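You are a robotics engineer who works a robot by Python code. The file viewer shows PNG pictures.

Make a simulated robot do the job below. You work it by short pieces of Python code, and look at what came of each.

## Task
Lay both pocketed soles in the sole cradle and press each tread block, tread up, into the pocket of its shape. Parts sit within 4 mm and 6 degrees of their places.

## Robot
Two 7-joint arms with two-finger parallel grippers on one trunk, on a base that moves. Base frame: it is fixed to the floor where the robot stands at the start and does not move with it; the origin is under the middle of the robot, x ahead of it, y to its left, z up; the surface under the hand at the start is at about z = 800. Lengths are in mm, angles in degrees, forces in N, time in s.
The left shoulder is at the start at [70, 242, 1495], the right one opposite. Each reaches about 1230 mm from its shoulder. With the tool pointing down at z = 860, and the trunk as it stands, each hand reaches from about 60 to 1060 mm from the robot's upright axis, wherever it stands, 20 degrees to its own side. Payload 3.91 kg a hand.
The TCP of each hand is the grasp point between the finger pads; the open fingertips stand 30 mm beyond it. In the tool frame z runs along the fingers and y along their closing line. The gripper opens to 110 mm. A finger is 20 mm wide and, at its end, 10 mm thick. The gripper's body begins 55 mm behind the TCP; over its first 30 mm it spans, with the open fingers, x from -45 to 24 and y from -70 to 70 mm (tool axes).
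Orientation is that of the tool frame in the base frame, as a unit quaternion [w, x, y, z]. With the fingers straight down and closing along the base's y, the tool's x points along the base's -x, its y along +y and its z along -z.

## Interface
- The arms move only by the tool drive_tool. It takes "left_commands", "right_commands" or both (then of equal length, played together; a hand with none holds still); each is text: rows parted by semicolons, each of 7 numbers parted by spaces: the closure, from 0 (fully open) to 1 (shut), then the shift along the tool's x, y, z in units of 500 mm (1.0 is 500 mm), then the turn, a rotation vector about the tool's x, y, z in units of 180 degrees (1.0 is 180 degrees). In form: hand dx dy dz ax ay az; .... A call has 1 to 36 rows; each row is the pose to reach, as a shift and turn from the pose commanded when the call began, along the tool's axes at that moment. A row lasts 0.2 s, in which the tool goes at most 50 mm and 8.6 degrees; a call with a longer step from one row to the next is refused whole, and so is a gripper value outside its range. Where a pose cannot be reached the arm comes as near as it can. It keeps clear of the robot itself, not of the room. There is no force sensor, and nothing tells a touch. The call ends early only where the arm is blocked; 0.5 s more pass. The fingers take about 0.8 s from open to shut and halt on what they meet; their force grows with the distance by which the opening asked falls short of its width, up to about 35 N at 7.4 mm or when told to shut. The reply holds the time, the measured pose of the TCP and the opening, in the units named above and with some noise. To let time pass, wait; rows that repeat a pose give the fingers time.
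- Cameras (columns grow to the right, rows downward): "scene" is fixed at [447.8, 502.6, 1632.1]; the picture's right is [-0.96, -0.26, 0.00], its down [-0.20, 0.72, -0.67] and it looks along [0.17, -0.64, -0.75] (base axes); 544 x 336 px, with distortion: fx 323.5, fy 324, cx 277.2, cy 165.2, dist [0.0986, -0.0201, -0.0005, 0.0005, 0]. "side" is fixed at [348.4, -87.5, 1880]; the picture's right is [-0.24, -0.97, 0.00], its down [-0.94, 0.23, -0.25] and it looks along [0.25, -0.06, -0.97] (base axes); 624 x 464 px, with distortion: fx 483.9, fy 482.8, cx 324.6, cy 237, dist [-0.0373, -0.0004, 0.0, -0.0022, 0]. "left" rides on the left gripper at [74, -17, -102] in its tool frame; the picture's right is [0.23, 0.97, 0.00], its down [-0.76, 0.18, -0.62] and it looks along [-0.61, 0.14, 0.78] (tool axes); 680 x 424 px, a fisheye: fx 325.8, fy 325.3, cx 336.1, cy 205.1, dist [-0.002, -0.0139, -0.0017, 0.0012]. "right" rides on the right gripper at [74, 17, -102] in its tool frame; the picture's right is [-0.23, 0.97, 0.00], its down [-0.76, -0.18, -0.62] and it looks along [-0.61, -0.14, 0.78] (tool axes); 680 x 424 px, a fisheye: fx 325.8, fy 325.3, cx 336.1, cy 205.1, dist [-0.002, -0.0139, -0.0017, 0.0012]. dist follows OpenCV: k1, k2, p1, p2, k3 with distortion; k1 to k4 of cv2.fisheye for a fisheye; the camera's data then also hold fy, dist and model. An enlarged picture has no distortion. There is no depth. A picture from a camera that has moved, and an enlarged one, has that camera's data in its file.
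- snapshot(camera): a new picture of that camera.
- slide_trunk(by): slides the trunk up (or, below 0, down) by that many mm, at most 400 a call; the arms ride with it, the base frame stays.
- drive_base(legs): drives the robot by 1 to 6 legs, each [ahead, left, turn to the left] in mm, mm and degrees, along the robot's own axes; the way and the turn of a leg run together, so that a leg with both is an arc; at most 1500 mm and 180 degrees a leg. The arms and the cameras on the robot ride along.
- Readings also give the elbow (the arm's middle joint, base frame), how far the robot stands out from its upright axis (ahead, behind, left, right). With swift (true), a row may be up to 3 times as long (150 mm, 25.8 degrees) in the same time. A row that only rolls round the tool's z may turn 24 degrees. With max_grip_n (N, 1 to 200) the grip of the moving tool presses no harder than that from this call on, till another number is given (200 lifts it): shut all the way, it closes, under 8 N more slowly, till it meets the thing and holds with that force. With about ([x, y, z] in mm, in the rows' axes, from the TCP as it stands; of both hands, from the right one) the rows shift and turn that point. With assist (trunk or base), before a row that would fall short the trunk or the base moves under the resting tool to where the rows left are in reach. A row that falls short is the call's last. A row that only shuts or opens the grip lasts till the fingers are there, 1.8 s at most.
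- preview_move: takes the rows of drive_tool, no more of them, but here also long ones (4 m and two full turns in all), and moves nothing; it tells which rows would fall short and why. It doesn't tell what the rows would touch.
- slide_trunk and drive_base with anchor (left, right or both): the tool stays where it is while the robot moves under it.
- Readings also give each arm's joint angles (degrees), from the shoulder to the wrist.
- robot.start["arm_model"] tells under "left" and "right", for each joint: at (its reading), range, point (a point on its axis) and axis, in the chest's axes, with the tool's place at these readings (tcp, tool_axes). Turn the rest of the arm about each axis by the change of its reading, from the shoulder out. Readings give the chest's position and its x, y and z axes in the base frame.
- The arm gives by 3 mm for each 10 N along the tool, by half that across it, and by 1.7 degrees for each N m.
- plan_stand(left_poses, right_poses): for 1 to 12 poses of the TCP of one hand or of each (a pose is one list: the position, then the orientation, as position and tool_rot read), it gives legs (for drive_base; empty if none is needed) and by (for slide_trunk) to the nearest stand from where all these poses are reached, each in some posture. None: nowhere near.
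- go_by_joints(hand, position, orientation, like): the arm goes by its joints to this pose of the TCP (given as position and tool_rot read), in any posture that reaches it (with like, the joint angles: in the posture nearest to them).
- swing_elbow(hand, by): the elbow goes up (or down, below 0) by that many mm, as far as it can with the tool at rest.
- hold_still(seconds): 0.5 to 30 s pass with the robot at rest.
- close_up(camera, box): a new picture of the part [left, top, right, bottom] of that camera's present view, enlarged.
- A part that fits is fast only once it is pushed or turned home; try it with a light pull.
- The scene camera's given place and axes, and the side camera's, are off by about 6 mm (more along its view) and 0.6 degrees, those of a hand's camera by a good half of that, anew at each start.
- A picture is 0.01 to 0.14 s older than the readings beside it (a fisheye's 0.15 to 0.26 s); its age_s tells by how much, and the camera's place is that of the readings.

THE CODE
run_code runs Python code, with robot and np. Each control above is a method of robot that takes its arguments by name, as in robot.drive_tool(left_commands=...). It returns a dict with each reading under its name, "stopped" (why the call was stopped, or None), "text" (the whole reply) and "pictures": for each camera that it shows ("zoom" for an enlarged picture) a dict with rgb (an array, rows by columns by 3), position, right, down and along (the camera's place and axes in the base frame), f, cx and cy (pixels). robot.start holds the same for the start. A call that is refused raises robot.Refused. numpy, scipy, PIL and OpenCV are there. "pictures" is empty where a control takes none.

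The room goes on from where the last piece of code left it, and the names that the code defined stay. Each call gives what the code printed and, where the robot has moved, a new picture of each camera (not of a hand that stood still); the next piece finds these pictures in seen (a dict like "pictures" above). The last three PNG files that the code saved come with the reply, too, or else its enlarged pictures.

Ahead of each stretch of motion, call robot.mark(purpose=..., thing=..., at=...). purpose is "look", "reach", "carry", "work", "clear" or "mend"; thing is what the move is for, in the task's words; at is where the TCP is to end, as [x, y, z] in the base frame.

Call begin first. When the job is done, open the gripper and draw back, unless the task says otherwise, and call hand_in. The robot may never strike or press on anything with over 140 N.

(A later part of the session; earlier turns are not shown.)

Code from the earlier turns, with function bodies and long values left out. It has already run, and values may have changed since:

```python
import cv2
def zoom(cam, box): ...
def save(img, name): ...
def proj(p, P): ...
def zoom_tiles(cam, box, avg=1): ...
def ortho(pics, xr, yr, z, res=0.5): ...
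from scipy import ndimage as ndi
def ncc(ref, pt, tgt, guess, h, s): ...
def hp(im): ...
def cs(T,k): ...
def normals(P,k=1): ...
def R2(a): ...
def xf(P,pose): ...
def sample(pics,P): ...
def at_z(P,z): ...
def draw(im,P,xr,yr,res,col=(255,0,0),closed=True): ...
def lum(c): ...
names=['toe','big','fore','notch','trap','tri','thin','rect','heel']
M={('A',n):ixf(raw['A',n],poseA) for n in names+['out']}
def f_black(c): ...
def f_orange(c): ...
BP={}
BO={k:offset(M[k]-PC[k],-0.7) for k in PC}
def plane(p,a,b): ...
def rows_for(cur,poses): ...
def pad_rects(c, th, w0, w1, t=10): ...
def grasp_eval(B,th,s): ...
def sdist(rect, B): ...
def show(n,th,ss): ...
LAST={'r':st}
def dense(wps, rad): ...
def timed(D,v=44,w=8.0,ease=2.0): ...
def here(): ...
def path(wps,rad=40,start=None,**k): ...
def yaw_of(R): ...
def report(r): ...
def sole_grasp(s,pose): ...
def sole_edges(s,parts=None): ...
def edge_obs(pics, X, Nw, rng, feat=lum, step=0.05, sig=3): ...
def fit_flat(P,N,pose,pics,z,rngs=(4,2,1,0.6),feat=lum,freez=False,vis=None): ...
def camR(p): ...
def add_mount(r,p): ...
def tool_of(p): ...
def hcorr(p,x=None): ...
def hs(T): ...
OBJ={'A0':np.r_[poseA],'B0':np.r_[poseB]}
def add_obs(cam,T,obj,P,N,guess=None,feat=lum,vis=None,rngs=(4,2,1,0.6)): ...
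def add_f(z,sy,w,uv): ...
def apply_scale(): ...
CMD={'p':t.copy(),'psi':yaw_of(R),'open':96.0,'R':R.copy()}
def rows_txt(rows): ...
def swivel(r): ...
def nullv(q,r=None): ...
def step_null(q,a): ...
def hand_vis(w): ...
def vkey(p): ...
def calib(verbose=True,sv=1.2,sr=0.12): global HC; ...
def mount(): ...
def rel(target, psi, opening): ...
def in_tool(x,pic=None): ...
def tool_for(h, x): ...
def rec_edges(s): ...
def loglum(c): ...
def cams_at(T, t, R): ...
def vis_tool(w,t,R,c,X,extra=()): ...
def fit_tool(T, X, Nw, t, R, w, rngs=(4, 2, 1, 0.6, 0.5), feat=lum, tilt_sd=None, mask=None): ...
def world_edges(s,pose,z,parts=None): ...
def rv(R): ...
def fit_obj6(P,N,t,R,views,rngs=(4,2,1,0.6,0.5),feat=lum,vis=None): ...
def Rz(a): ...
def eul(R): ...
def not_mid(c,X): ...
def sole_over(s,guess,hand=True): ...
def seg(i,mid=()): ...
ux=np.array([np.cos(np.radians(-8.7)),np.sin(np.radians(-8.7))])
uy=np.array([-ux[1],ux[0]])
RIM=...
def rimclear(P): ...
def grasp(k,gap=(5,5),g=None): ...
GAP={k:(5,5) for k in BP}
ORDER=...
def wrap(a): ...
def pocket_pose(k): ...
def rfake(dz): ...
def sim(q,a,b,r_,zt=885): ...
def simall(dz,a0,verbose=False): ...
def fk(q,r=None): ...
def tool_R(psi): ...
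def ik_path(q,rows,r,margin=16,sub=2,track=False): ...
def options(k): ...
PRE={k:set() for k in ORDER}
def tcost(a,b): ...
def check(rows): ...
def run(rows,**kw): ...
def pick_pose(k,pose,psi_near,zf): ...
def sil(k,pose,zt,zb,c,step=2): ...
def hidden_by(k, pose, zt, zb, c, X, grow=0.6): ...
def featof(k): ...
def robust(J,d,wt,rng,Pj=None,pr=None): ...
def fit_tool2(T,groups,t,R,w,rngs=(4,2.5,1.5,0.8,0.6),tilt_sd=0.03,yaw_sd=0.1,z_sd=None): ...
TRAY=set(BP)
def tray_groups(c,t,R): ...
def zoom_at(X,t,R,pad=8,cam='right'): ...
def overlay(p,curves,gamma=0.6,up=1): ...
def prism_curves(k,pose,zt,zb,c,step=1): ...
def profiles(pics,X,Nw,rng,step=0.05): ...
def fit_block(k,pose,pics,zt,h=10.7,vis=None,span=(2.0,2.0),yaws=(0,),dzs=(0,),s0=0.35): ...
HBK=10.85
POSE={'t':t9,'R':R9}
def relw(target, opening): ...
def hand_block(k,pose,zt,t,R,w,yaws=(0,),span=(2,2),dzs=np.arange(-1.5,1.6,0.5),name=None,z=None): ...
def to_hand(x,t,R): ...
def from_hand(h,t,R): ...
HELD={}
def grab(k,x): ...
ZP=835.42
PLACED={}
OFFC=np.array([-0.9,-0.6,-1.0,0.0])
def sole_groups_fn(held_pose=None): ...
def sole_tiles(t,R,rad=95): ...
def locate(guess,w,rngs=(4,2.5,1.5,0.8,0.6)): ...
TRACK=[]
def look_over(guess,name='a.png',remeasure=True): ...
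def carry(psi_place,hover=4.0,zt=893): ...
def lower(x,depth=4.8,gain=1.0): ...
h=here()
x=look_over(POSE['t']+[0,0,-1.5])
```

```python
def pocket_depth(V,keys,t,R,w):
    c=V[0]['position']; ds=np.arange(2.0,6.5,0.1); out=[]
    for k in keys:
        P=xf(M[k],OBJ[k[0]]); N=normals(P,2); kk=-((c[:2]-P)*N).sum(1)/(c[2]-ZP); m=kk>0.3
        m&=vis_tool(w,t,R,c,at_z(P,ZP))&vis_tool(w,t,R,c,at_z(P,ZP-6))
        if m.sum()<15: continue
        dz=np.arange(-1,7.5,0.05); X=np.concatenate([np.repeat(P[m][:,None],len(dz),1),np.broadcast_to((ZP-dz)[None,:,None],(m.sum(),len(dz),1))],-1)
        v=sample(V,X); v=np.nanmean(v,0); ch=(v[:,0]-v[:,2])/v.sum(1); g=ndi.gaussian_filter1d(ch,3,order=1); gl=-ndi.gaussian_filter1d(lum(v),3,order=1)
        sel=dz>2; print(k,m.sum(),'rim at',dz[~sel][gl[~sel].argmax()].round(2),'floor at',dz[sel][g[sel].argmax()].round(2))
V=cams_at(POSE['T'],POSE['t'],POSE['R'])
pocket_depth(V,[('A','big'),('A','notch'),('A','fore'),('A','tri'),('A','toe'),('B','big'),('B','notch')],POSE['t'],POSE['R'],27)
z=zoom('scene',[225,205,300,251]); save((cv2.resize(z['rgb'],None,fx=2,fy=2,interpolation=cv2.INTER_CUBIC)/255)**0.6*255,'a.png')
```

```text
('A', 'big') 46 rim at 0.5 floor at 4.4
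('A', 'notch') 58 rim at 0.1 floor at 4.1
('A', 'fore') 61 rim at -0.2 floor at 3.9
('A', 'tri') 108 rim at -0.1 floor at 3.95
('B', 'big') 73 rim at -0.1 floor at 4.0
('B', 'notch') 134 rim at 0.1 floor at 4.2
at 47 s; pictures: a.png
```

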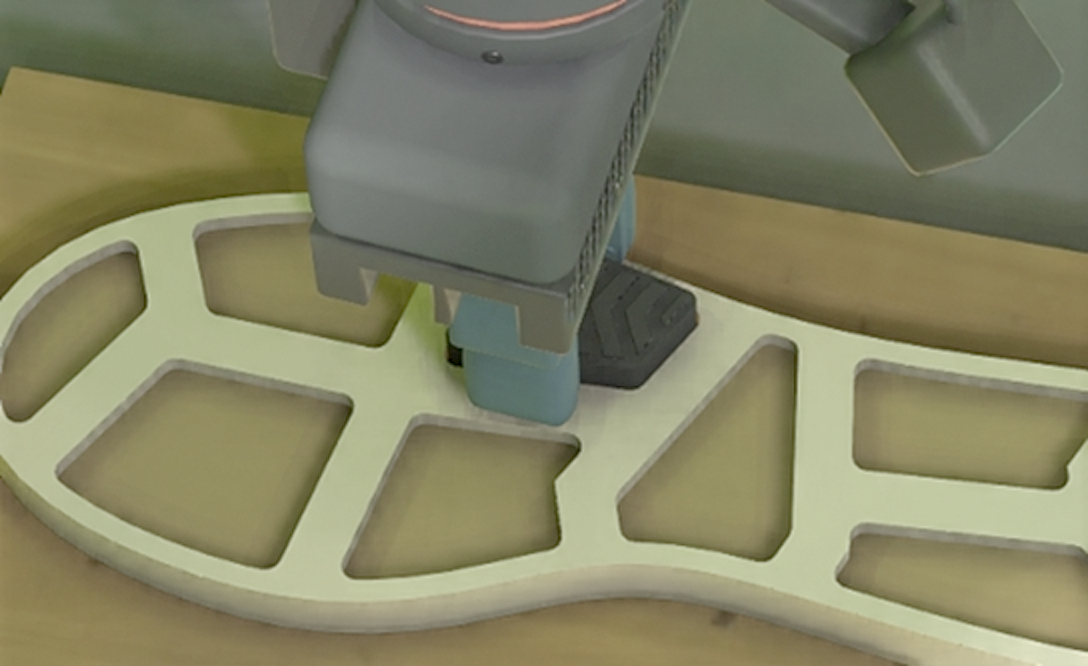

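```python
h=here(); zprev=zoom('right',[275,85,395,205]); tprev=POSE['t'].copy()
run([h+[0,0,-2.5,0,0],h+[0,0,-5,0,0]])
x=look_over(POSE['t']+[0,0,-0.5]); znow=zoom('right',[275,85,395,205])
print('moved',(POSE['t']-tprev).round(2))
save((np.hstack([zprev['rgb'],znow['rgb']])/255)**0.55*255,'a.png')
a_,b_=hp(zprev['rgb'].astype(float)),hp(znow['rgb'].astype(float))
for pt in [(300,300),(330,400),(340,480)]: print(ncc(a_,pt,b_,pt,50,20))
```

```text
t 47.9 tcp [606.13  52.34 865.23] err [0.93 1.7  9.37] rot [-0.3  -0.45 -0.09] open 26.8 elbow [285.3, -335.1, 1015.0] swivel 38 joints [21.9, 19.9, -51.9, 101.1, 28.9, -98.3, 54.2]
tool [604.27  50.47 866.83] [-0.3  -0.45 -1.3 ] (567, 669, 0.116) minus cmd [-0.94 -0.16 10.96] -0.24
in hand change [ 0.6  -0.45  0.1   0.  ] 0.403 [0.387, 0.4, 0.403, 0.4, 0.378]
to pocket [-0.19  0.46  0.18] bottom above sole -4.19
moved [ 0.06 -0.11 -0.94]
(array([298.01234615, 304.86237887]), 0.9515963196754456)
(array([329.22395465, 404.47520065]), 0.914534330368042)
(array([339.52434102, 484.30613938]), 0.8985316753387451)
at 48 s; pictures: scene, side, a.png
```

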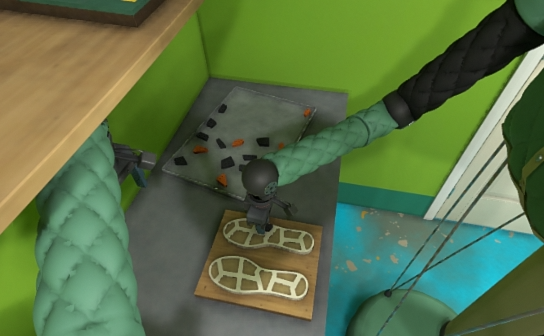

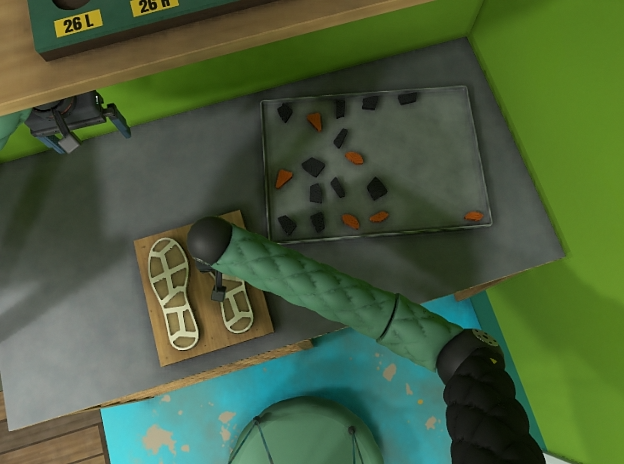

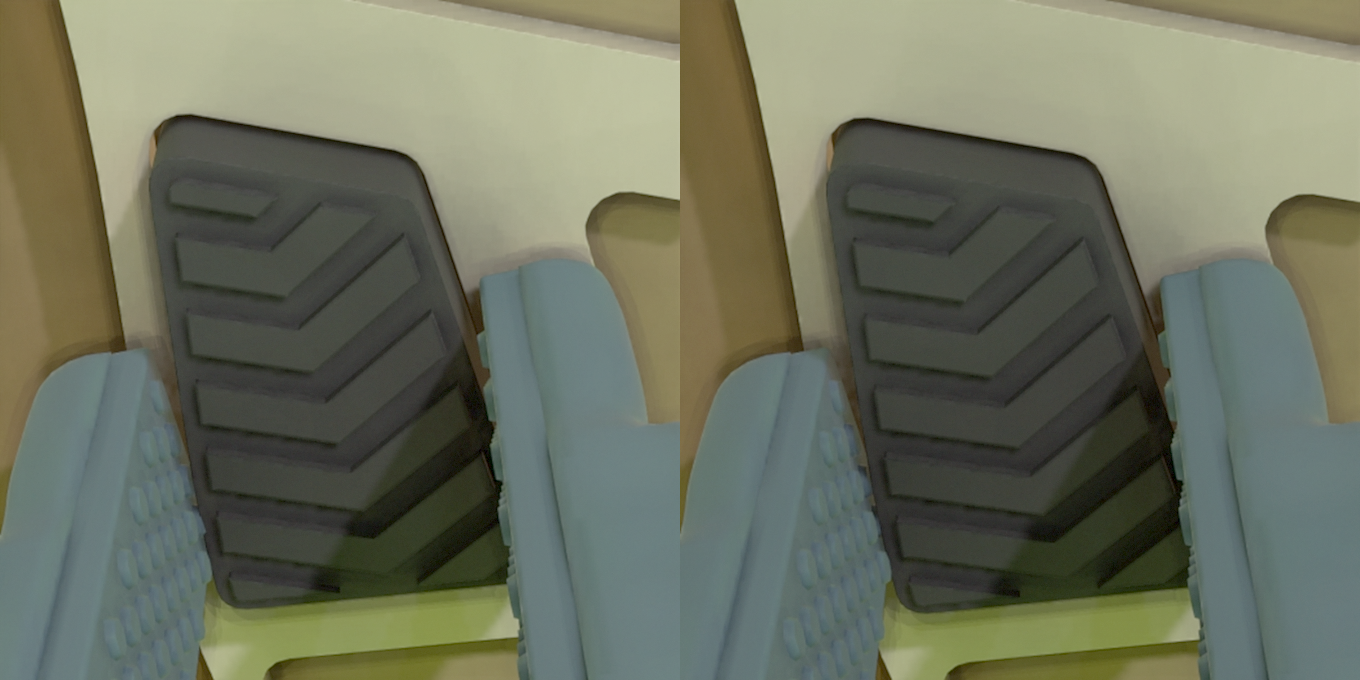

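```python
h=here()
run([h+[0,0,6,0,0],h+[0,0,11,0,0],h+[0,0,14,0,0]])
Tc=zoom_tiles('scene',[212,210,325,267]); Ts=zoom_tiles('side',[175,215,279,345]); P_,N_=sole_edges('A')
t,R,q=fit_obj6(P_,N_,[*OBJ['A'][:2],ZP+1],Rz(OBJ['A'][2]),[cs(Ts,'side'),cs(Tc,'scene')],rngs=(3,2,1,0.6,0.5)); print('sole A',t.round(2),eul(R),q)
z3_=zoom('right',[275,85,395,205]); save((np.hstack([znow['rgb'],z3_['rgb']])/255)**0.55*255,'a.png')
a_,b_=hp(znow['rgb'].astype(float)),hp(z3_['rgb'].astype(float))
for pt in [(300,300),(330,400),(600,215),(200,135)]: print(ncc(a_,pt,b_,pt,40,25))
```

```text
t 48.9 tcp [606.85  51.81 867.39] err [ 1.65  1.18 -2.47] rot [-0.4   0.01 -0.28] open 26.8 elbow [280.5, -336.1, 1014.7] swivel 37 joints [21.9, 19.9, -51.7, 101.6, 29.1, -99.1, 54.4]
sole A [591.47  71.19 836.68] [-0.09  0.75  3.81] (1345, 1898, 0.101)
(array([299.71038672, 299.88693287]), 0.96148282289505)
(array([330.25637856, 400.40384668]), 0.9454103112220764)
(array([600.07283378, 215.8327363 ]), 0.987434446811676)
(array([200.14502069, 135.81884746]), 0.9900110363960266)
at 49 s; pictures: scene, side, a.png
```

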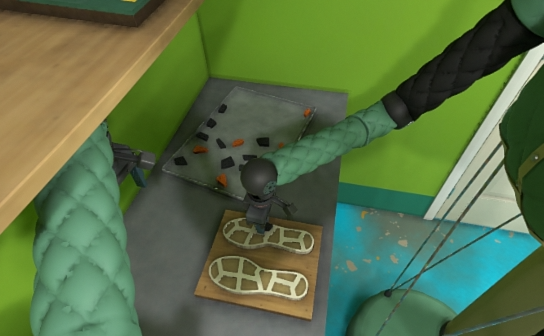

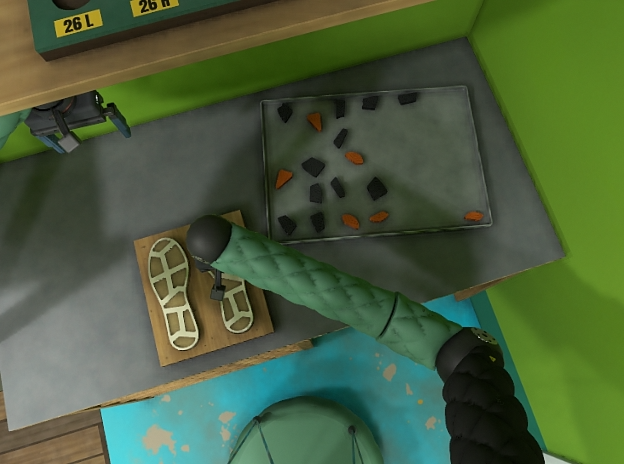

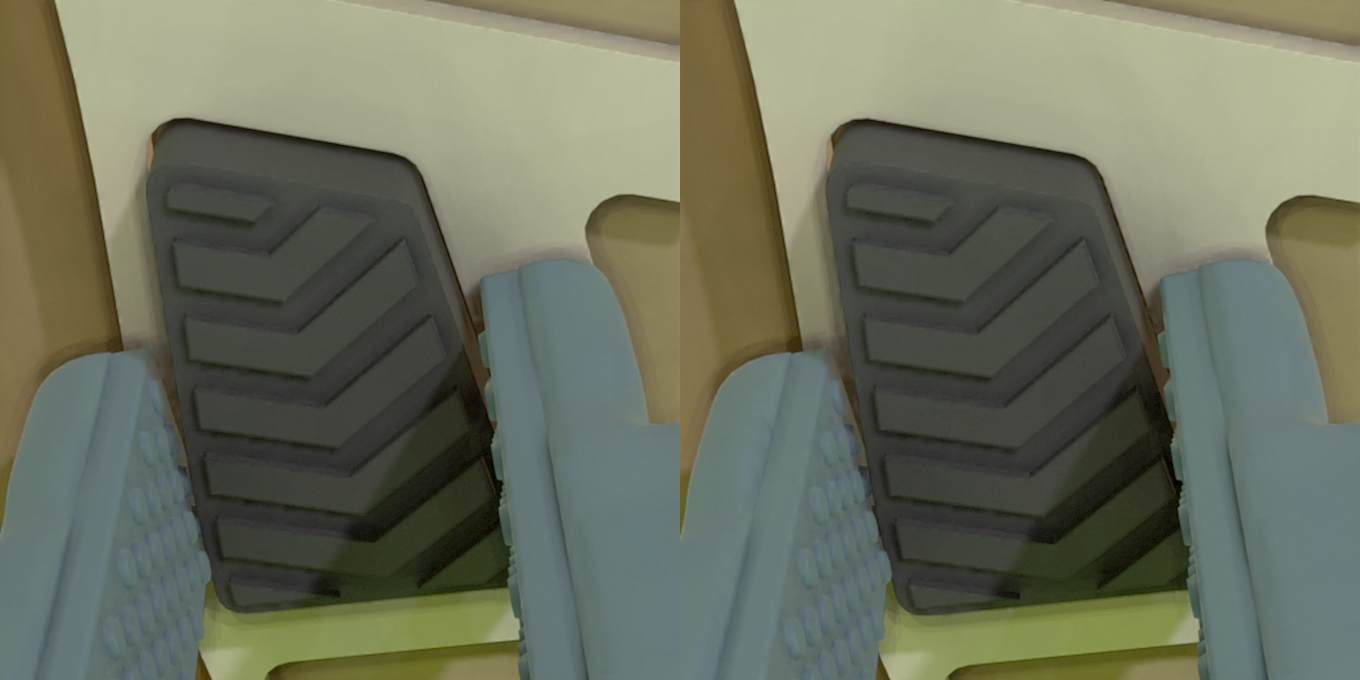

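```python
def search(q0,cur,done0,width=25):
    OPT={k:options(k) for k in ORDER if k not in done0}; r_=LAST['r']; beam=[(0,np.array(q0,float),cur,[],[])]
    for depth in range(len(OPT)):
        nb=[]
        for cost,q,cu,seq,ys in beam:
            done=set(done0)|{k for k,_ in seq}
            for k in OPT:
                if k in done or not PRE[k]<=done: continue
                if depth>=2 and ('A','toe') not in done and k!=('A','toe'): continue
                for j,(a,b) in enumerate(OPT[k]):
                    base=min(tcost(a_,b_)+np.linalg.norm((a_-b_)[:2])/220 for a_,b_ in OPT[k]); c=tcost(cu,a)+tcost(a,b)-base
                    if c>4.5 and k!=('A','toe') and len(OPT)-depth>3: continue
                    q1,t1=sim(q,cu,a,r_,892); q2,t2=sim(q1,a,b,r_,892); tr=np.vstack([t1,t2]); y=tr[:,1].min()
                    c+=max(0,-555-y)*0.1+max(0,np.abs(tr[:,9]).max()-152)*0.3+max(0,tr[:,2].max()-1260)*0.02-(3 if k==('A','toe') else 0)
                    nb.append((cost+c,q2,b,seq+[(k,j)],ys+[round(y)]))
        nb.sort(key=lambda t:t[0]); sk=set(); beam=[]
        for b_ in nb:
            key=(frozenset(k for k,_ in b_[3]),b_[3][-1])
            if key not in sk: sk.add(key); beam.append(b_)
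            if len(beam)>=width: break
    plan=[(k,round(OPT[k][j][0][3]),round(OPT[k][j][1][3]),y) for (k,j),y in zip(beam[0][3],beam[0][4])]
    print('cost %.1f'%beam[0][0],plan); return plan
PLAN=search(LAST['r']['right_joint angles'],np.r_[CMD['p'],CMD['psi']],{('A','trap')},60)
h=here()
robot.mark(purpose='clear',thing='tread block',at=[h[0],h[1],h[2]+20])
run([h+[0,0,-2.6,0,0],h+[0,0,-2.6,0,35]])
PLACED['A','trap']=pocket_pose(('A','trap')); HELD.clear(); save(np.zeros((8,8,3)),'a.png')
```

```text
cost 10.2 [(('A', 'toe'), -112, -116, -543), (('B', 'heel'), -144, 73, -421), (('A', 'notch'), -31, 85, -475), (('A', 'big'), 45, -1, -478), (('B', 'thin'), -42, 4, -450), (('B', 'trap'), 3, 8, -509), (('B', 'rect'), -17, 0, -429), (('B', 'toe'), -77, 122, -547), (('B', 'fore'), 33, 4, -465), (('B', 'notch'), -44, 102, -348), (('B', 'big'), 10, 6, -572), (('A', 'thin'), 15, 183, -522), (('B', 'tri'), 89, 3, -468), (('A', 'rect'), 5, -77, -522), (('A', 'fore'), -114, -97, -442), (('A', 'tri'), -124, 4, -401), (('A', 'heel'), 49, -66, -580)]
t 49.8 tcp [606.18  51.82 864.76] err [ 0.98  1.18 -2.5 ] rot [-0.39  0.03  0.18] open 34.8 elbow [282.4, -336.9, 1019.5] swivel 38 joints [21.9, 20.0, -51.9, 101.4, 29.1, -98.9, 54.0]
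at 50 s; pictures: scene, right, side, a.png
```

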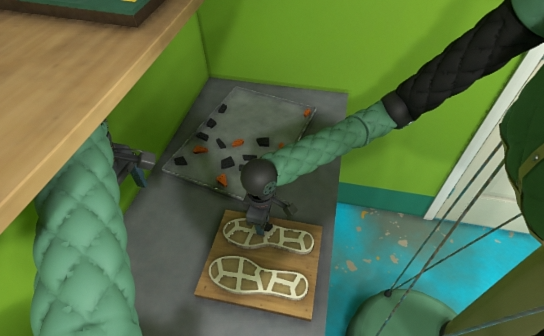

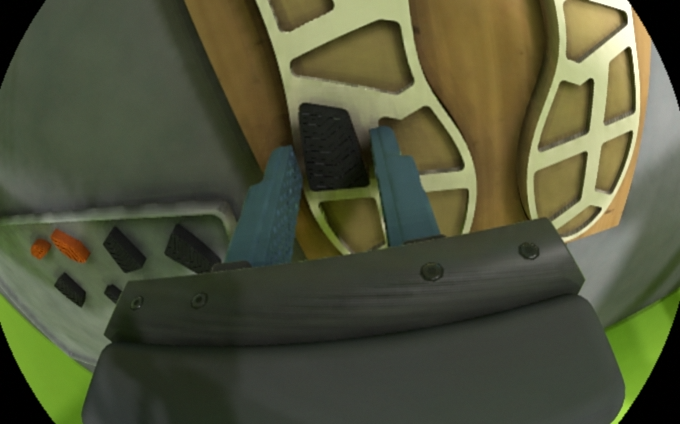

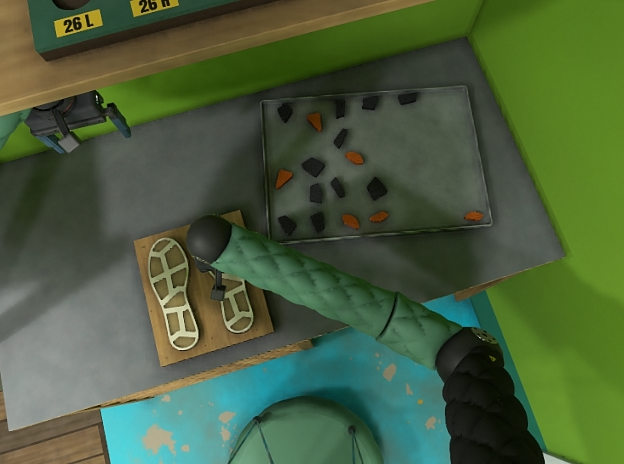

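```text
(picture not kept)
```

```python
OFFT=np.array([-1.3,0.6,-0.3,0.0]); ZT=816.5; ZF=ZT-HBK
def refit_soles(which='AB'):
    for s in which:
        bx={'B':([130,225,234,360],[200,245,320,305]),'A':([175,215,279,345],[212,210,325,267])}[s]
        Ts=cs(zoom_tiles('side',bx[0]),'side'); Tc=cs(zoom_tiles('scene',bx[1]),'scene'); P_,N_=sole_edges(s)
        def vis(c,X):
            ok=np.ones(len(X),bool)
            for kk,pp in PLACED.items():
                if kk[0]==s: ok&=~hidden_by(kk,pp,ZP+8.2,ZP,c,X,grow=1.6)
            return ok
        t,R,q=fit_obj6(P_,N_,[*OBJ[s][:2],ZP],Rz(OBJ[s][2]),[Ts,Tc],rngs=(2,1,0.6,0.5),vis=vis)
        print('sole',s,t.round(2),eul(R),q,'change',(np.r_[t[:2],eul(R)[2]]-OBJ[s]).round(2)); OBJ[s]=np.r_[t[:2],eul(R)[2]]
        for kk in PLACED:
            if kk[0]==s: PLACED[kk]=pocket_pose(kk)
def look_pick(k,guess,use_tray=True):
    w=LAST['r']['right_opening']; R=tool_of(LAST['pic'])[1]; t=np.array(guess,float)
    x,s_,ss,img,z=hand_block(k,BP[k],ZT,t,R,w,span=(3.6,2),dzs=np.arange(-3,3.1,0.5))
    # move the difference into the tool's pose
    t=t-np.r_[x[:2]-BP[k][:2],x[3]-ZT]; x=np.r_[BP[k][:2],x[2],ZT]
    print('tool',t.round(2),rv(R),'minus cmd',(t-CMD['p']).round(2),'yaw diff %.2f'%(x[2]-BP[k][2]),s_,ss)
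    POSE.update(t=t,R=R); TRACK.append((CMD['p'].copy(),CMD['psi'],t.copy(),rv(R),np.array(LAST['r']['right_joint angles'])))
    save(img,'a.png'); return x
def goto_pick(k,psi,pre=(),zt=892,hover=15):
    g,op=pick_pose(k,BP[k],psi,ZF); g[2]+=hover; w=np.r_[g-OFFT,op]; h=here() if not len(pre) else np.array(pre[-1])
    robot.mark(purpose='reach',thing='tread block',at=[w[0],w[1],w[2]-hover])
    rows=path([[h[0],h[1],zt+4,h[3],h[4]],[w[0],w[1],zt-10,w[3],op],w],rad=[16,18],start=h)
    run(np.vstack([*pre,rows]))
    return look_pick(k,g[:3])
k=('A','toe'); x=goto_pick(k,-112)
refit_soles('A')
Th=zoom_tiles('right',[220,20,470,260]); V=cams_at(Th,POSE['t'],POSE['R'])
xr,yr=(545,635),(-560,-460); v=((ortho(V,xr,yr,814.5,0.1)/255)**0.6*255).astype(np.uint8)
draw(v,xf(BO[k],x[:3]),xr,yr,0.1)
for r_ in grasp(k,GAP[k])[4]: draw(v,xf(r_,x[:3]),xr,yr,0.1,(0,255,255))
draw(v,np.array([RIM[a]*ux+RIM[b]*uy for a,b in (('back','left'),('back','right'),('front','right'),('front','left'))]),xr,yr,0.1,(255,255,0))
save(v,'b.png')
```

```text
predicted elbow y min -548, z max 1099, end [  91. -542. 1093.] j7 56..120
t 54.3 tcp [ 596.36 -500.17  854.18] err [ 3.12  4.36 -2.37] rot [-0.2   0.12  0.16] open 24.9 elbow [83.3, -488.2, 1045.1] swivel 45 joints [-2.6, 34.6, 3.2, 96.3, 34.6, -93.9, 112.4]
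tool [ 595.02 -503.02  856.75] [  -0.2     0.12 -111.64] minus cmd [1.78 1.52 0.2 ] yaw diff -1.20 0.553 [0.446, 0.486, 0.521, 0.54, 0.55, 0.553, 0.55, 0.542, 0.519, 0.488, 0.467, 0.442, 0.407]
sole A [591.2   71.06 835.39] [0.21 0.18 4.08] (1587, 1942, 0.106) change [ 0.68 -0.69 -0.05]
at 54 s; pictures: scene, right, side, a.png, b.png
```

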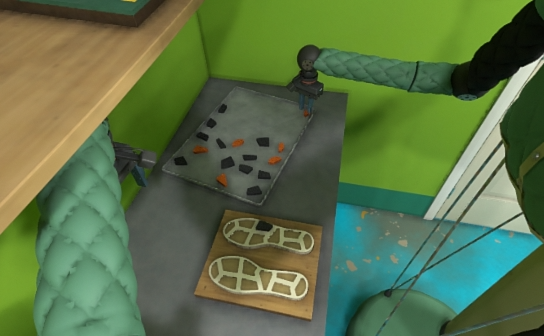

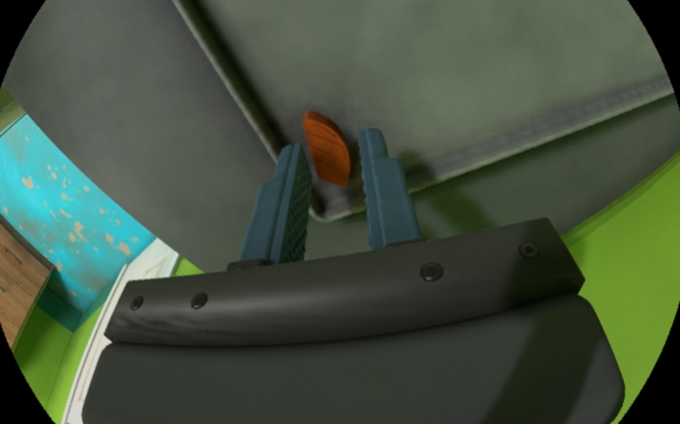

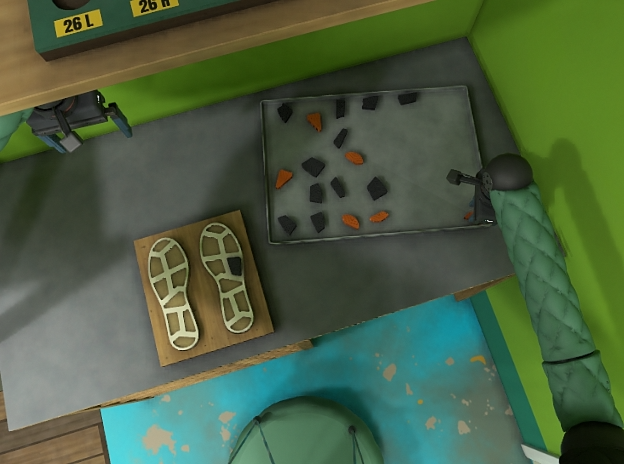

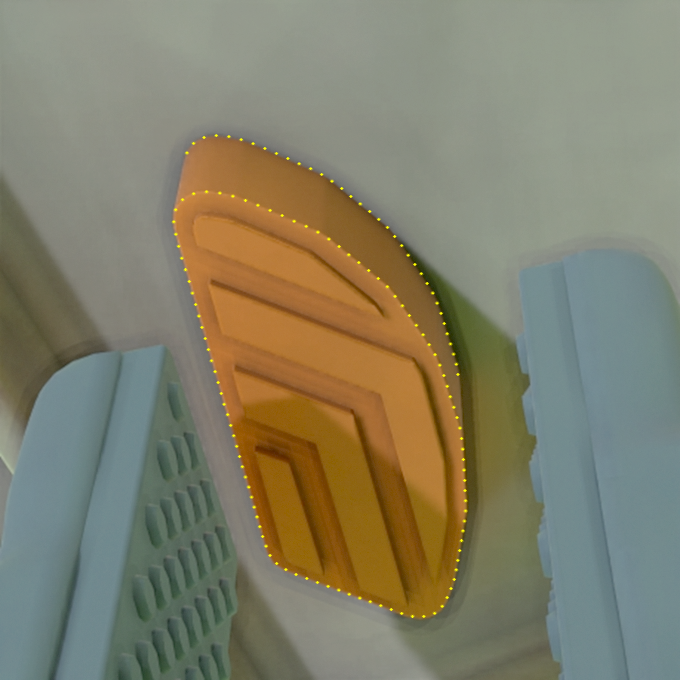

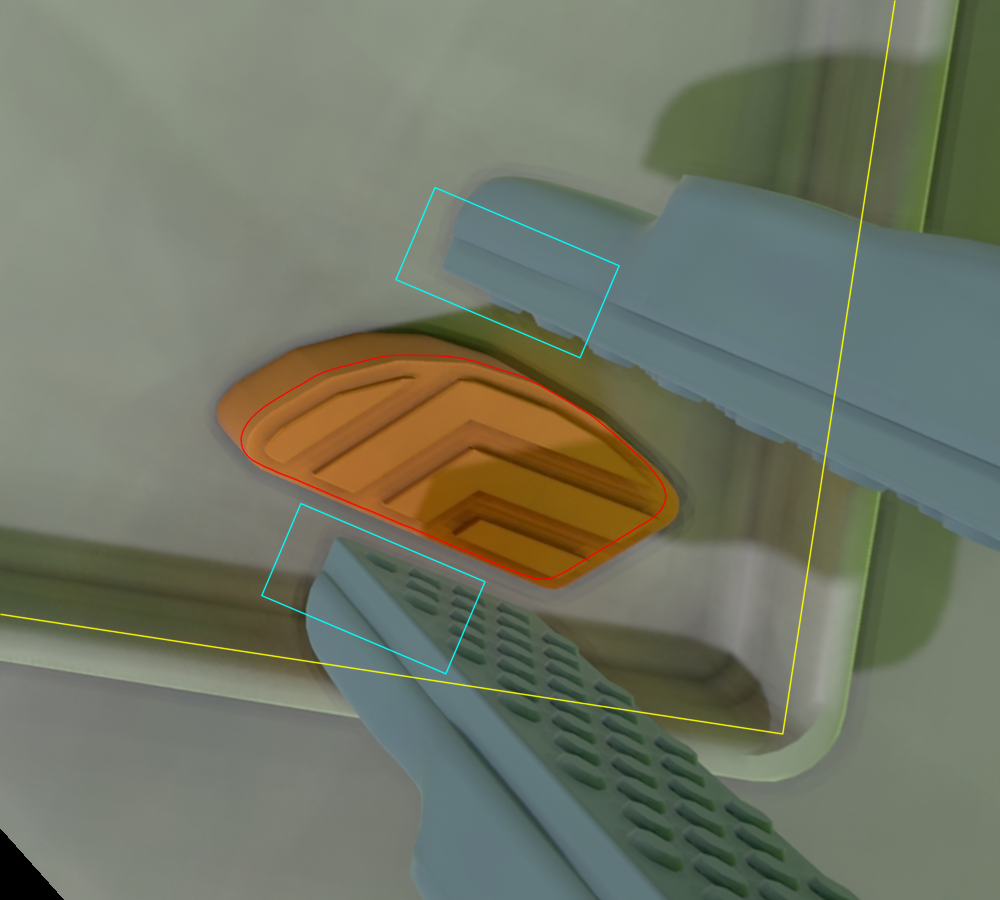

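```python
def grab(k,x):
    g,op=pick_pose(k,x[:3],CMD['psi'],x[3]-HBK); w=relw(g,op); h=here()
    robot.mark(purpose='reach',thing='tread block',at=w[:3].tolist())
    a=w.copy(); a[2]=h[2]-0.25*(h[2]-w[2]); b=w.copy(); b[2]=h[2]-0.75*(h[2]-w[2]); wc=w.copy(); wc[4]=0
    r=run([a,b,w,wc],max_grip_n=32)
    TRAY.discard(k); wd=r['right_opening']; R=tool_of(LAST['pic'])[1]; t=g[:3].copy()
    c,th,w0,op,_,_=grasp(k,(0,0)); guess=np.r_[t[:2]-R2(x[2])@c,x[2]]
    xh,s_,ss,img,z=hand_block(k,guess,x[3],t,R,wd,yaws=(-8,-4,0,4,8),name='a.png',dzs=np.arange(-2,2.1,0.5))
    HELD.update(k=k,h=to_hand(xh,t,R),w=wd,R=R,z=z); POSE.update(t=t,R=R)
    print(k,'width',round(w0,1),'opening',wd,'in hand',HELD['h'].round(2),'vs plan',(xh-np.r_[guess,x[3]]).round(2),'tips above block bottom %.2f'%(-30-HELD['h'][3]+HBK),s_,ss)
grab(k,x)
```

```text
t 55.7 tcp [ 593.53 -502.53  838.52] err [ 3.33  2.98 -2.53] rot [0.01 0.21 0.14] open 16.8 elbow [81.4, -478.9, 1040.6] swivel 44 joints [-2.9, 33.8, 3.3, 95.0, 33.9, -92.8, 112.9]
('A', 'toe') width 18.3 opening 16.8 in hand [  3.77  -0.78 118.67 -24.75] vs plan [-0.29 -0.71 -1.05  0.  ] tips above block bottom 5.60 0.532 [0.443, 0.489, 0.521, 0.529, 0.532, 0.532, 0.529, 0.517, 0.499]
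at 56 s; pictures: scene, right, side, a.png
```

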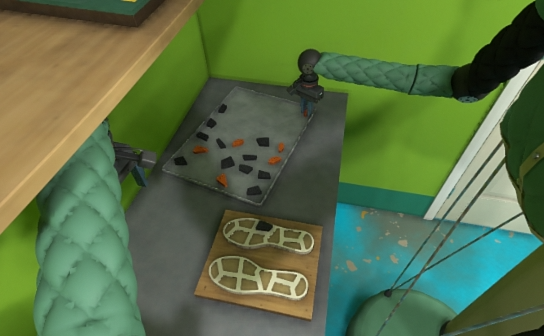

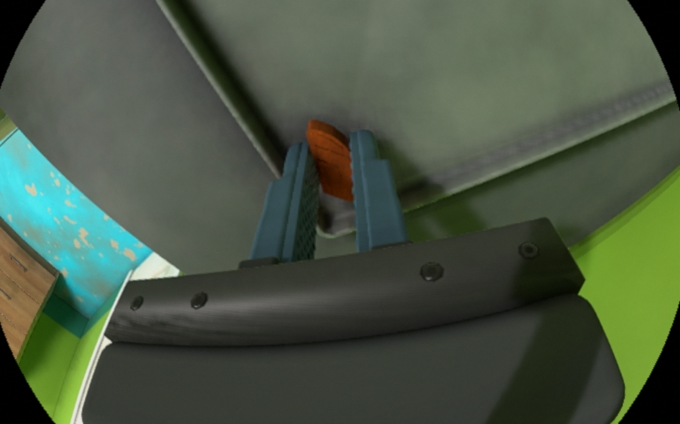

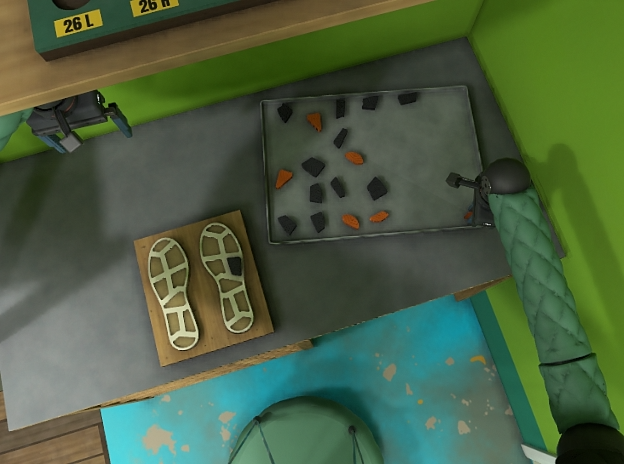

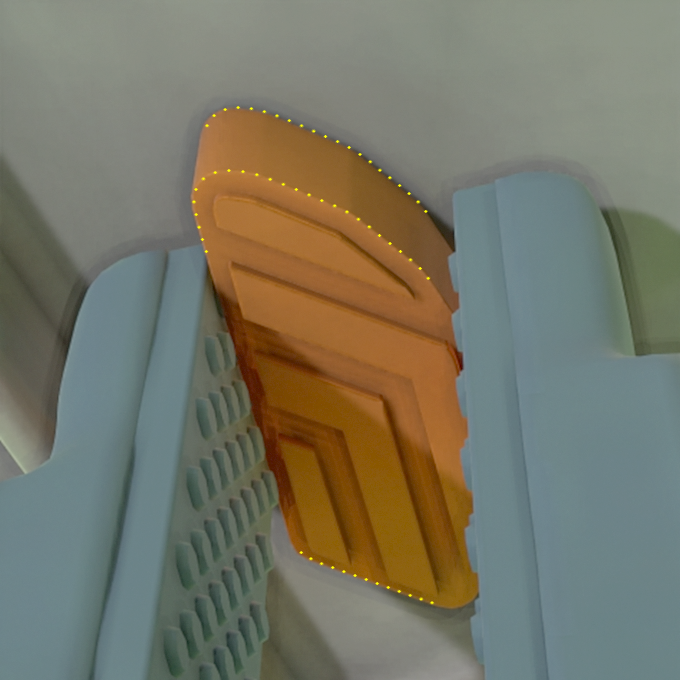

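```python
def locate(guess,w,rngs=(4,2.5,1.5,0.8,0.6),s=None):
    R=tool_of(LAST['pic'])[1]; T=sole_tiles(guess,R); gf=sole_groups_fn()
    t,R1,q=fit_tool2(T,gf,guess,R,w,rngs=rngs,tilt_sd=0.05,yaw_sd=0.15)
    s=s or HELD['k'][0]; i='AB'.index(s)
    t2,R2_,q2=fit_tool2(T,lambda c,t_,R_:[gf(c,t_,R_)[i]],t,R1,w,rngs=(0.8,0.6,0.5),tilt_sd=0.05,yaw_sd=0.3)
    print('tool',t2.round(2),rv(R2_),q2,'both soles',(t-t2).round(2),q,'minus cmd',(t2-CMD['p']).round(2),round(wrap(yaw_of(R2_)-CMD['psi']),2))
    if q2[0]>120: t,R1=t2,R2_
    POSE.update(t=t,R=R1,T=T); TRACK.append((CMD['p'].copy(),CMD['psi'],t.copy(),rv(R1),np.array(LAST['r']['right_joint angles'])))
    return t,R1
x=carry(-116)
```

```text
predicted elbow y min -487, z max 1046, end [ 321. -249. 1016.] j7 113..159
t 60.3 tcp [701.71  80.42 871.41] err [ 2.58  1.77 -4.61] rot [-0.03 -0.23  0.01] open 16.8 elbow [258.1, -159.7, 984.3] swivel 10 joints [16.8, -0.2, -28.4, 89.6, 7.8, -103.8, 143.8]
tool [699.3   80.04 874.86] [  -0.02   -0.22 -114.63] (358, 363, 0.055) both soles [-0.35 -0.38 -0.39] (556, 703, 0.108) minus cmd [ 0.16  1.39 -1.16] -0.04
in hand change [0.02 0.13 0.05 0.  ] 0.571 [0.556, 0.568, 0.571, 0.566, 0.554]
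to pocket [-1.17 -1.92 -0.01] bottom above sole 3.84
at 60 s; pictures: scene, right, side, a.png
```

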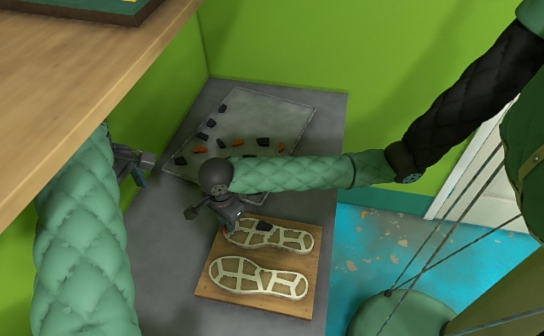

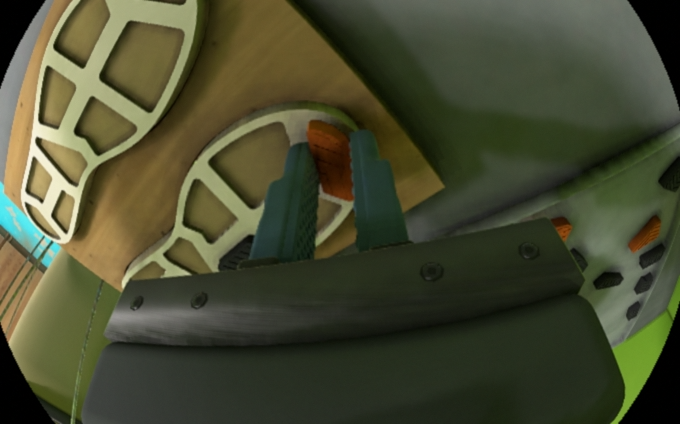

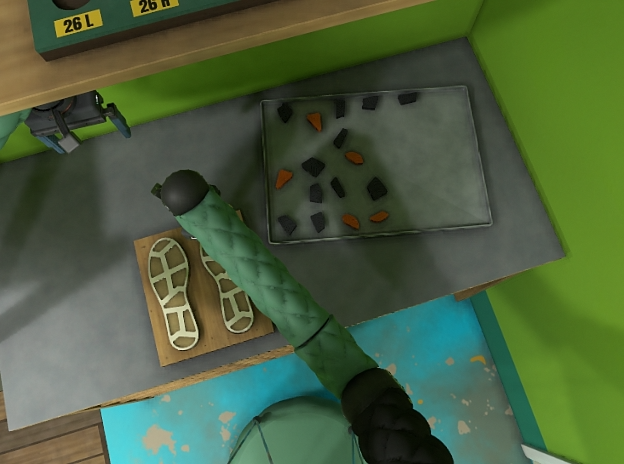

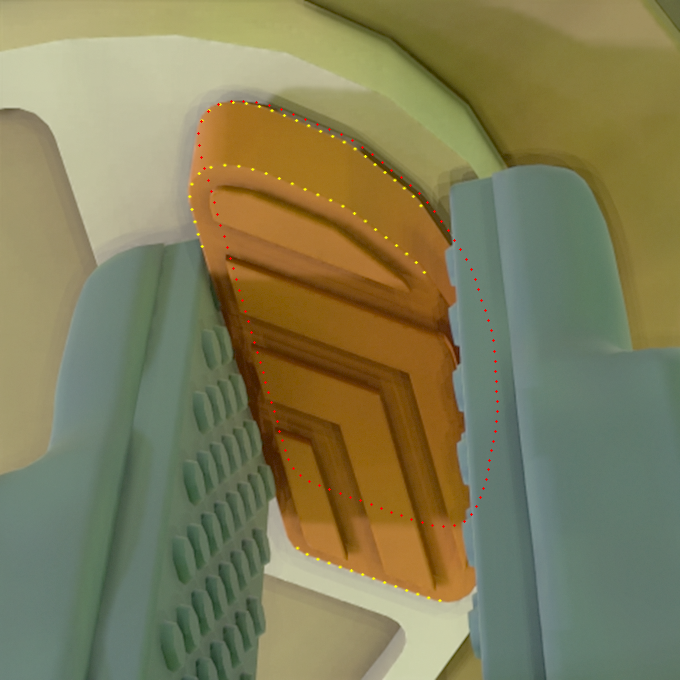

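```python
x=lower(x,depth=-0.5)
```

```text
t 60.9 tcp [700.87  79.85 869.82] err [ 2.91  3.11 -2.87] rot [-0.15 -0.13 -0.04] open 16.8 elbow [257.9, -162.0, 979.0] swivel 10 joints [16.6, -0.1, -28.4, 89.7, 7.7, -103.7, 143.8]
tool [698.09  77.14 873.31] [  -0.14   -0.13 -114.65] (381, 385, 0.053) both soles [-0.26 -0.17 -0.25] (634, 701, 0.122) minus cmd [0.13 0.41 0.63] -0.05
in hand change [ 0.05 -0.02  0.    0.  ] 0.577 [0.555, 0.571, 0.577, 0.576, 0.565]
to pocket [0.08 1.01 0.01] bottom above sole 2.29
at 61 s; pictures: scene, side, a.png
```

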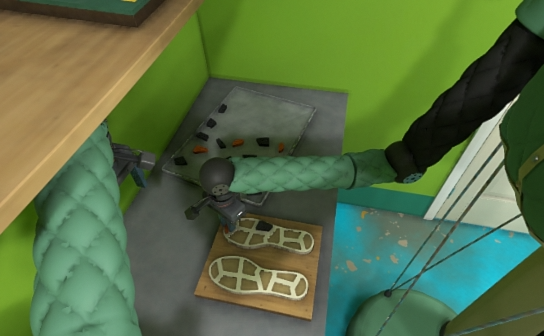

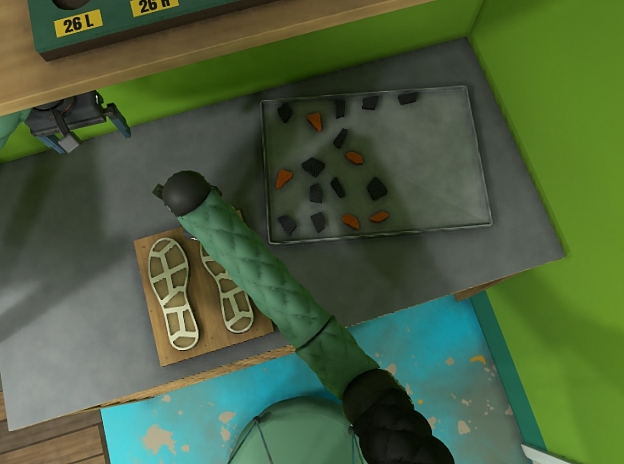

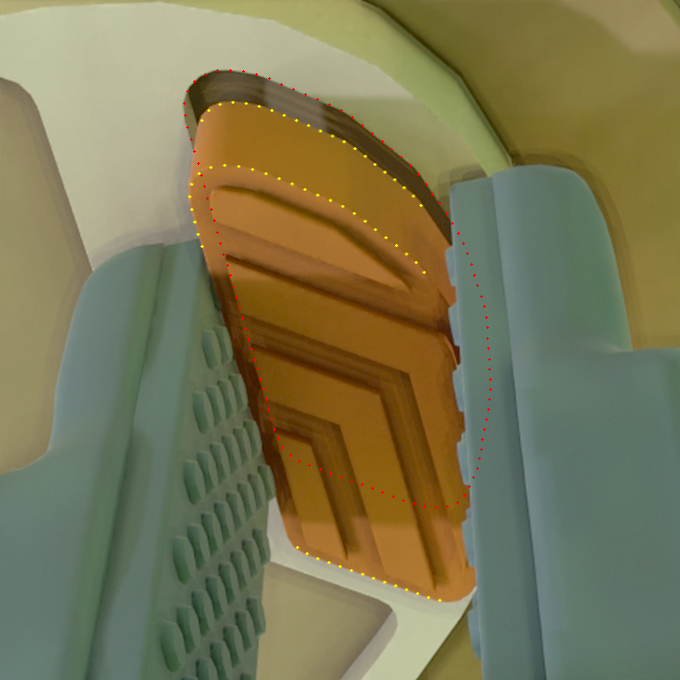

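```python
t_old=POSE['t'].copy(); c_old=CMD['p'].copy()
x=lower(x,depth=1.0)
print('cmd',(CMD['p']-c_old).round(2),'real',(POSE['t']-t_old).round(2))
```

```text
t 61.5 tcp [698.75  81.71 866.45] err [ 0.71  3.96 -2.94] rot [-0.16 -0.1  -0.02] open 16.8 elbow [258.4, -163.6, 978.7] swivel 10 joints [16.8, 0.2, -28.9, 89.3, 8.2, -103.3, 144.3]
tool [697.74  78.18 870.68] [  -0.15   -0.1  -114.69] (364, 369, 0.054) both soles [-0.2  -0.17 -0.24] (620, 682, 0.123) minus cmd [-0.3   0.43  1.29] -0.1
in hand change [-0.01 -0.02 -0.1   0.  ] 0.562 [0.539, 0.555, 0.562, 0.561, 0.549]
to pocket [ 0.44 -0.04  0.15] bottom above sole -0.34
cmd [ 0.08  1.01 -3.29] real [-0.35  1.04 -2.63]
at 62 s; pictures: scene, side, a.png
```

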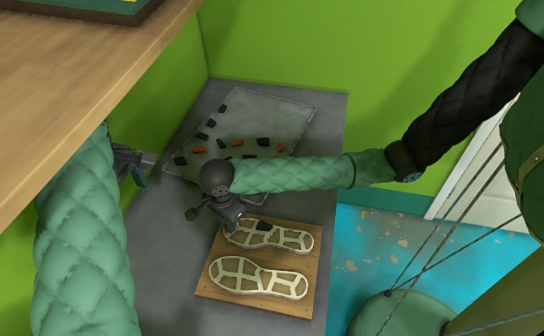

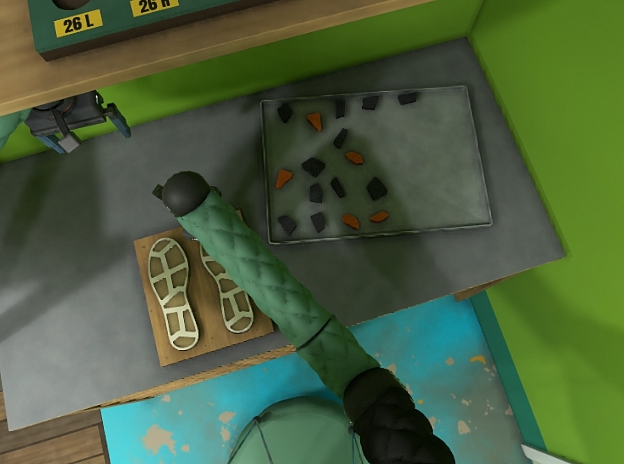

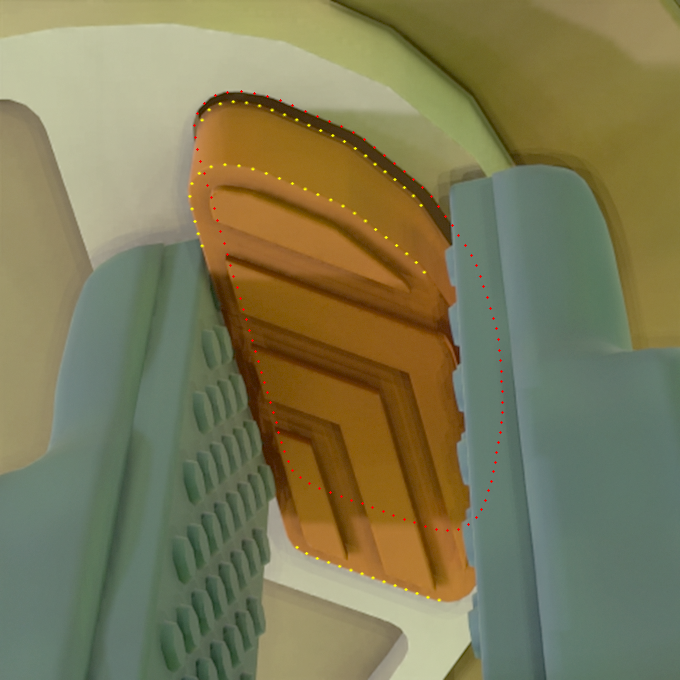

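```python
def top_patch(z,t,R,k,h,dz=0,res=0.1):
    # the held block's tread, rectified in the hand's frame
    p=cams_at([z],t,R)[0]; a=np.arange(-22,22,res); U,V_=np.meshgrid(a,a,indexing='ij')
    xh=from_hand(h,t,R); Q=xf(np.stack([U,V_],-1),xh[:3]); X=at_z(Q,xh[3]+0.5+dz)
    uv=proj(p,X).astype(np.float32); im=cv2.remap(p['rgb'],uv[...,0],uv[...,1],cv2.INTER_LINEAR).astype(float)
    m=np.zeros(U.shape,np.uint8); cv2.fillPoly(m,[np.round((BO[k][:,::-1]+22)/res).astype(np.int32)],1); m=ndi.binary_erosion(m,iterations=12)
    m&=vis_tool(HELD['w']-2,t,R,p['position'],X.reshape(-1,3)).reshape(U.shape)
    g=np.log(im.mean(-1)+5); return ndi.gaussian_filter(g,1)-ndi.gaussian_filter(g,5),m
def slip(z0,z1,k,h):
    t,R=POSE['t'],POSE['R']; a,m=top_patch(z0,t,R,k,h); ds=np.arange(-1,4.01,0.2)
    sc=[np.corrcoef(a[m],top_patch(z1,t,R,k,h,d)[0][m])[0,1] for d in ds]; return ds[int(np.argmax(sc))],max(sc)
BOX=[265,80,405,220]
def press(x,over=13.0,fix=True):
    k=HELD['k']; pp=pocket_pose(k); hh=to_hand(x,POSE['t'],POSE['R']); HELD['h']=hh; z0=zoom('right',BOX)
    g=tool_for(hh,np.r_[pp,ZP-over+HBK]); w=relw(g,0); h=here(); gap=x[3]-HBK-ZP
    if not fix: w[[0,1,3]]=h[[0,1,3]]
    robot.mark(purpose='work',thing='tread block',at=[w[0],w[1],w[2]+over-3.4])
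    lv=([0.5*gap+0.3,-0.8] if gap>1.5 else [min(gap,0)-0.8])+[-4.5,-9,-over]
    rows=[np.r_[w[:2],h[2]-gap+l,w[3:]] for l in lv]
    run(rows,max_grip_n=35)
    t,R=locate(g[:3]+[0,0,over-3],LAST['r']['right_opening']); z1=zoom('right',BOX); sl,sc=slip(z0,z1,k,hh)
    xh=from_hand(hh,t,R); depth=ZP-(xh[3]-HBK)-sl
    print('depth %.2f (hand %.2f, slip %.1f, match %.2f)'%(depth,depth+sl,sl,sc),'offset',np.r_[pp[:2]-xh[:2],wrap(pp[2]-xh[2])].round(2),'force about %.0f N'%((over-depth-sl)/0.3))
    HELD['defl']=over-depth-sl; HELD['z0']=z0
    save((np.hstack([z0['rgb'],z1['rgb']])/255)**0.55*255,'a.png'); return depth
d=press(x)
```

```text
t 62.5 tcp [699.19  80.94 865.28] err [0.73 3.24 8.55] rot [-0.18 -0.22 -0.14] open 16.8 elbow [258.0, -161.1, 981.1] swivel 10 joints [16.9, 0.0, -28.8, 88.6, 8.0, -102.8, 144.0]
tool [698.31  78.3  867.62] [  -0.18   -0.22 -114.68] (353, 363, 0.061) both soles [-0.21 -0.16 -0.27] (596, 654, 0.123) minus cmd [-0.16  0.59 10.89] -0.24
depth 3.40 (hand 3.40, slip -0.0, match 0.99) offset [-0.13 -0.16  0.14] force about 32 N
at 63 s; pictures: scene, side, a.png
```

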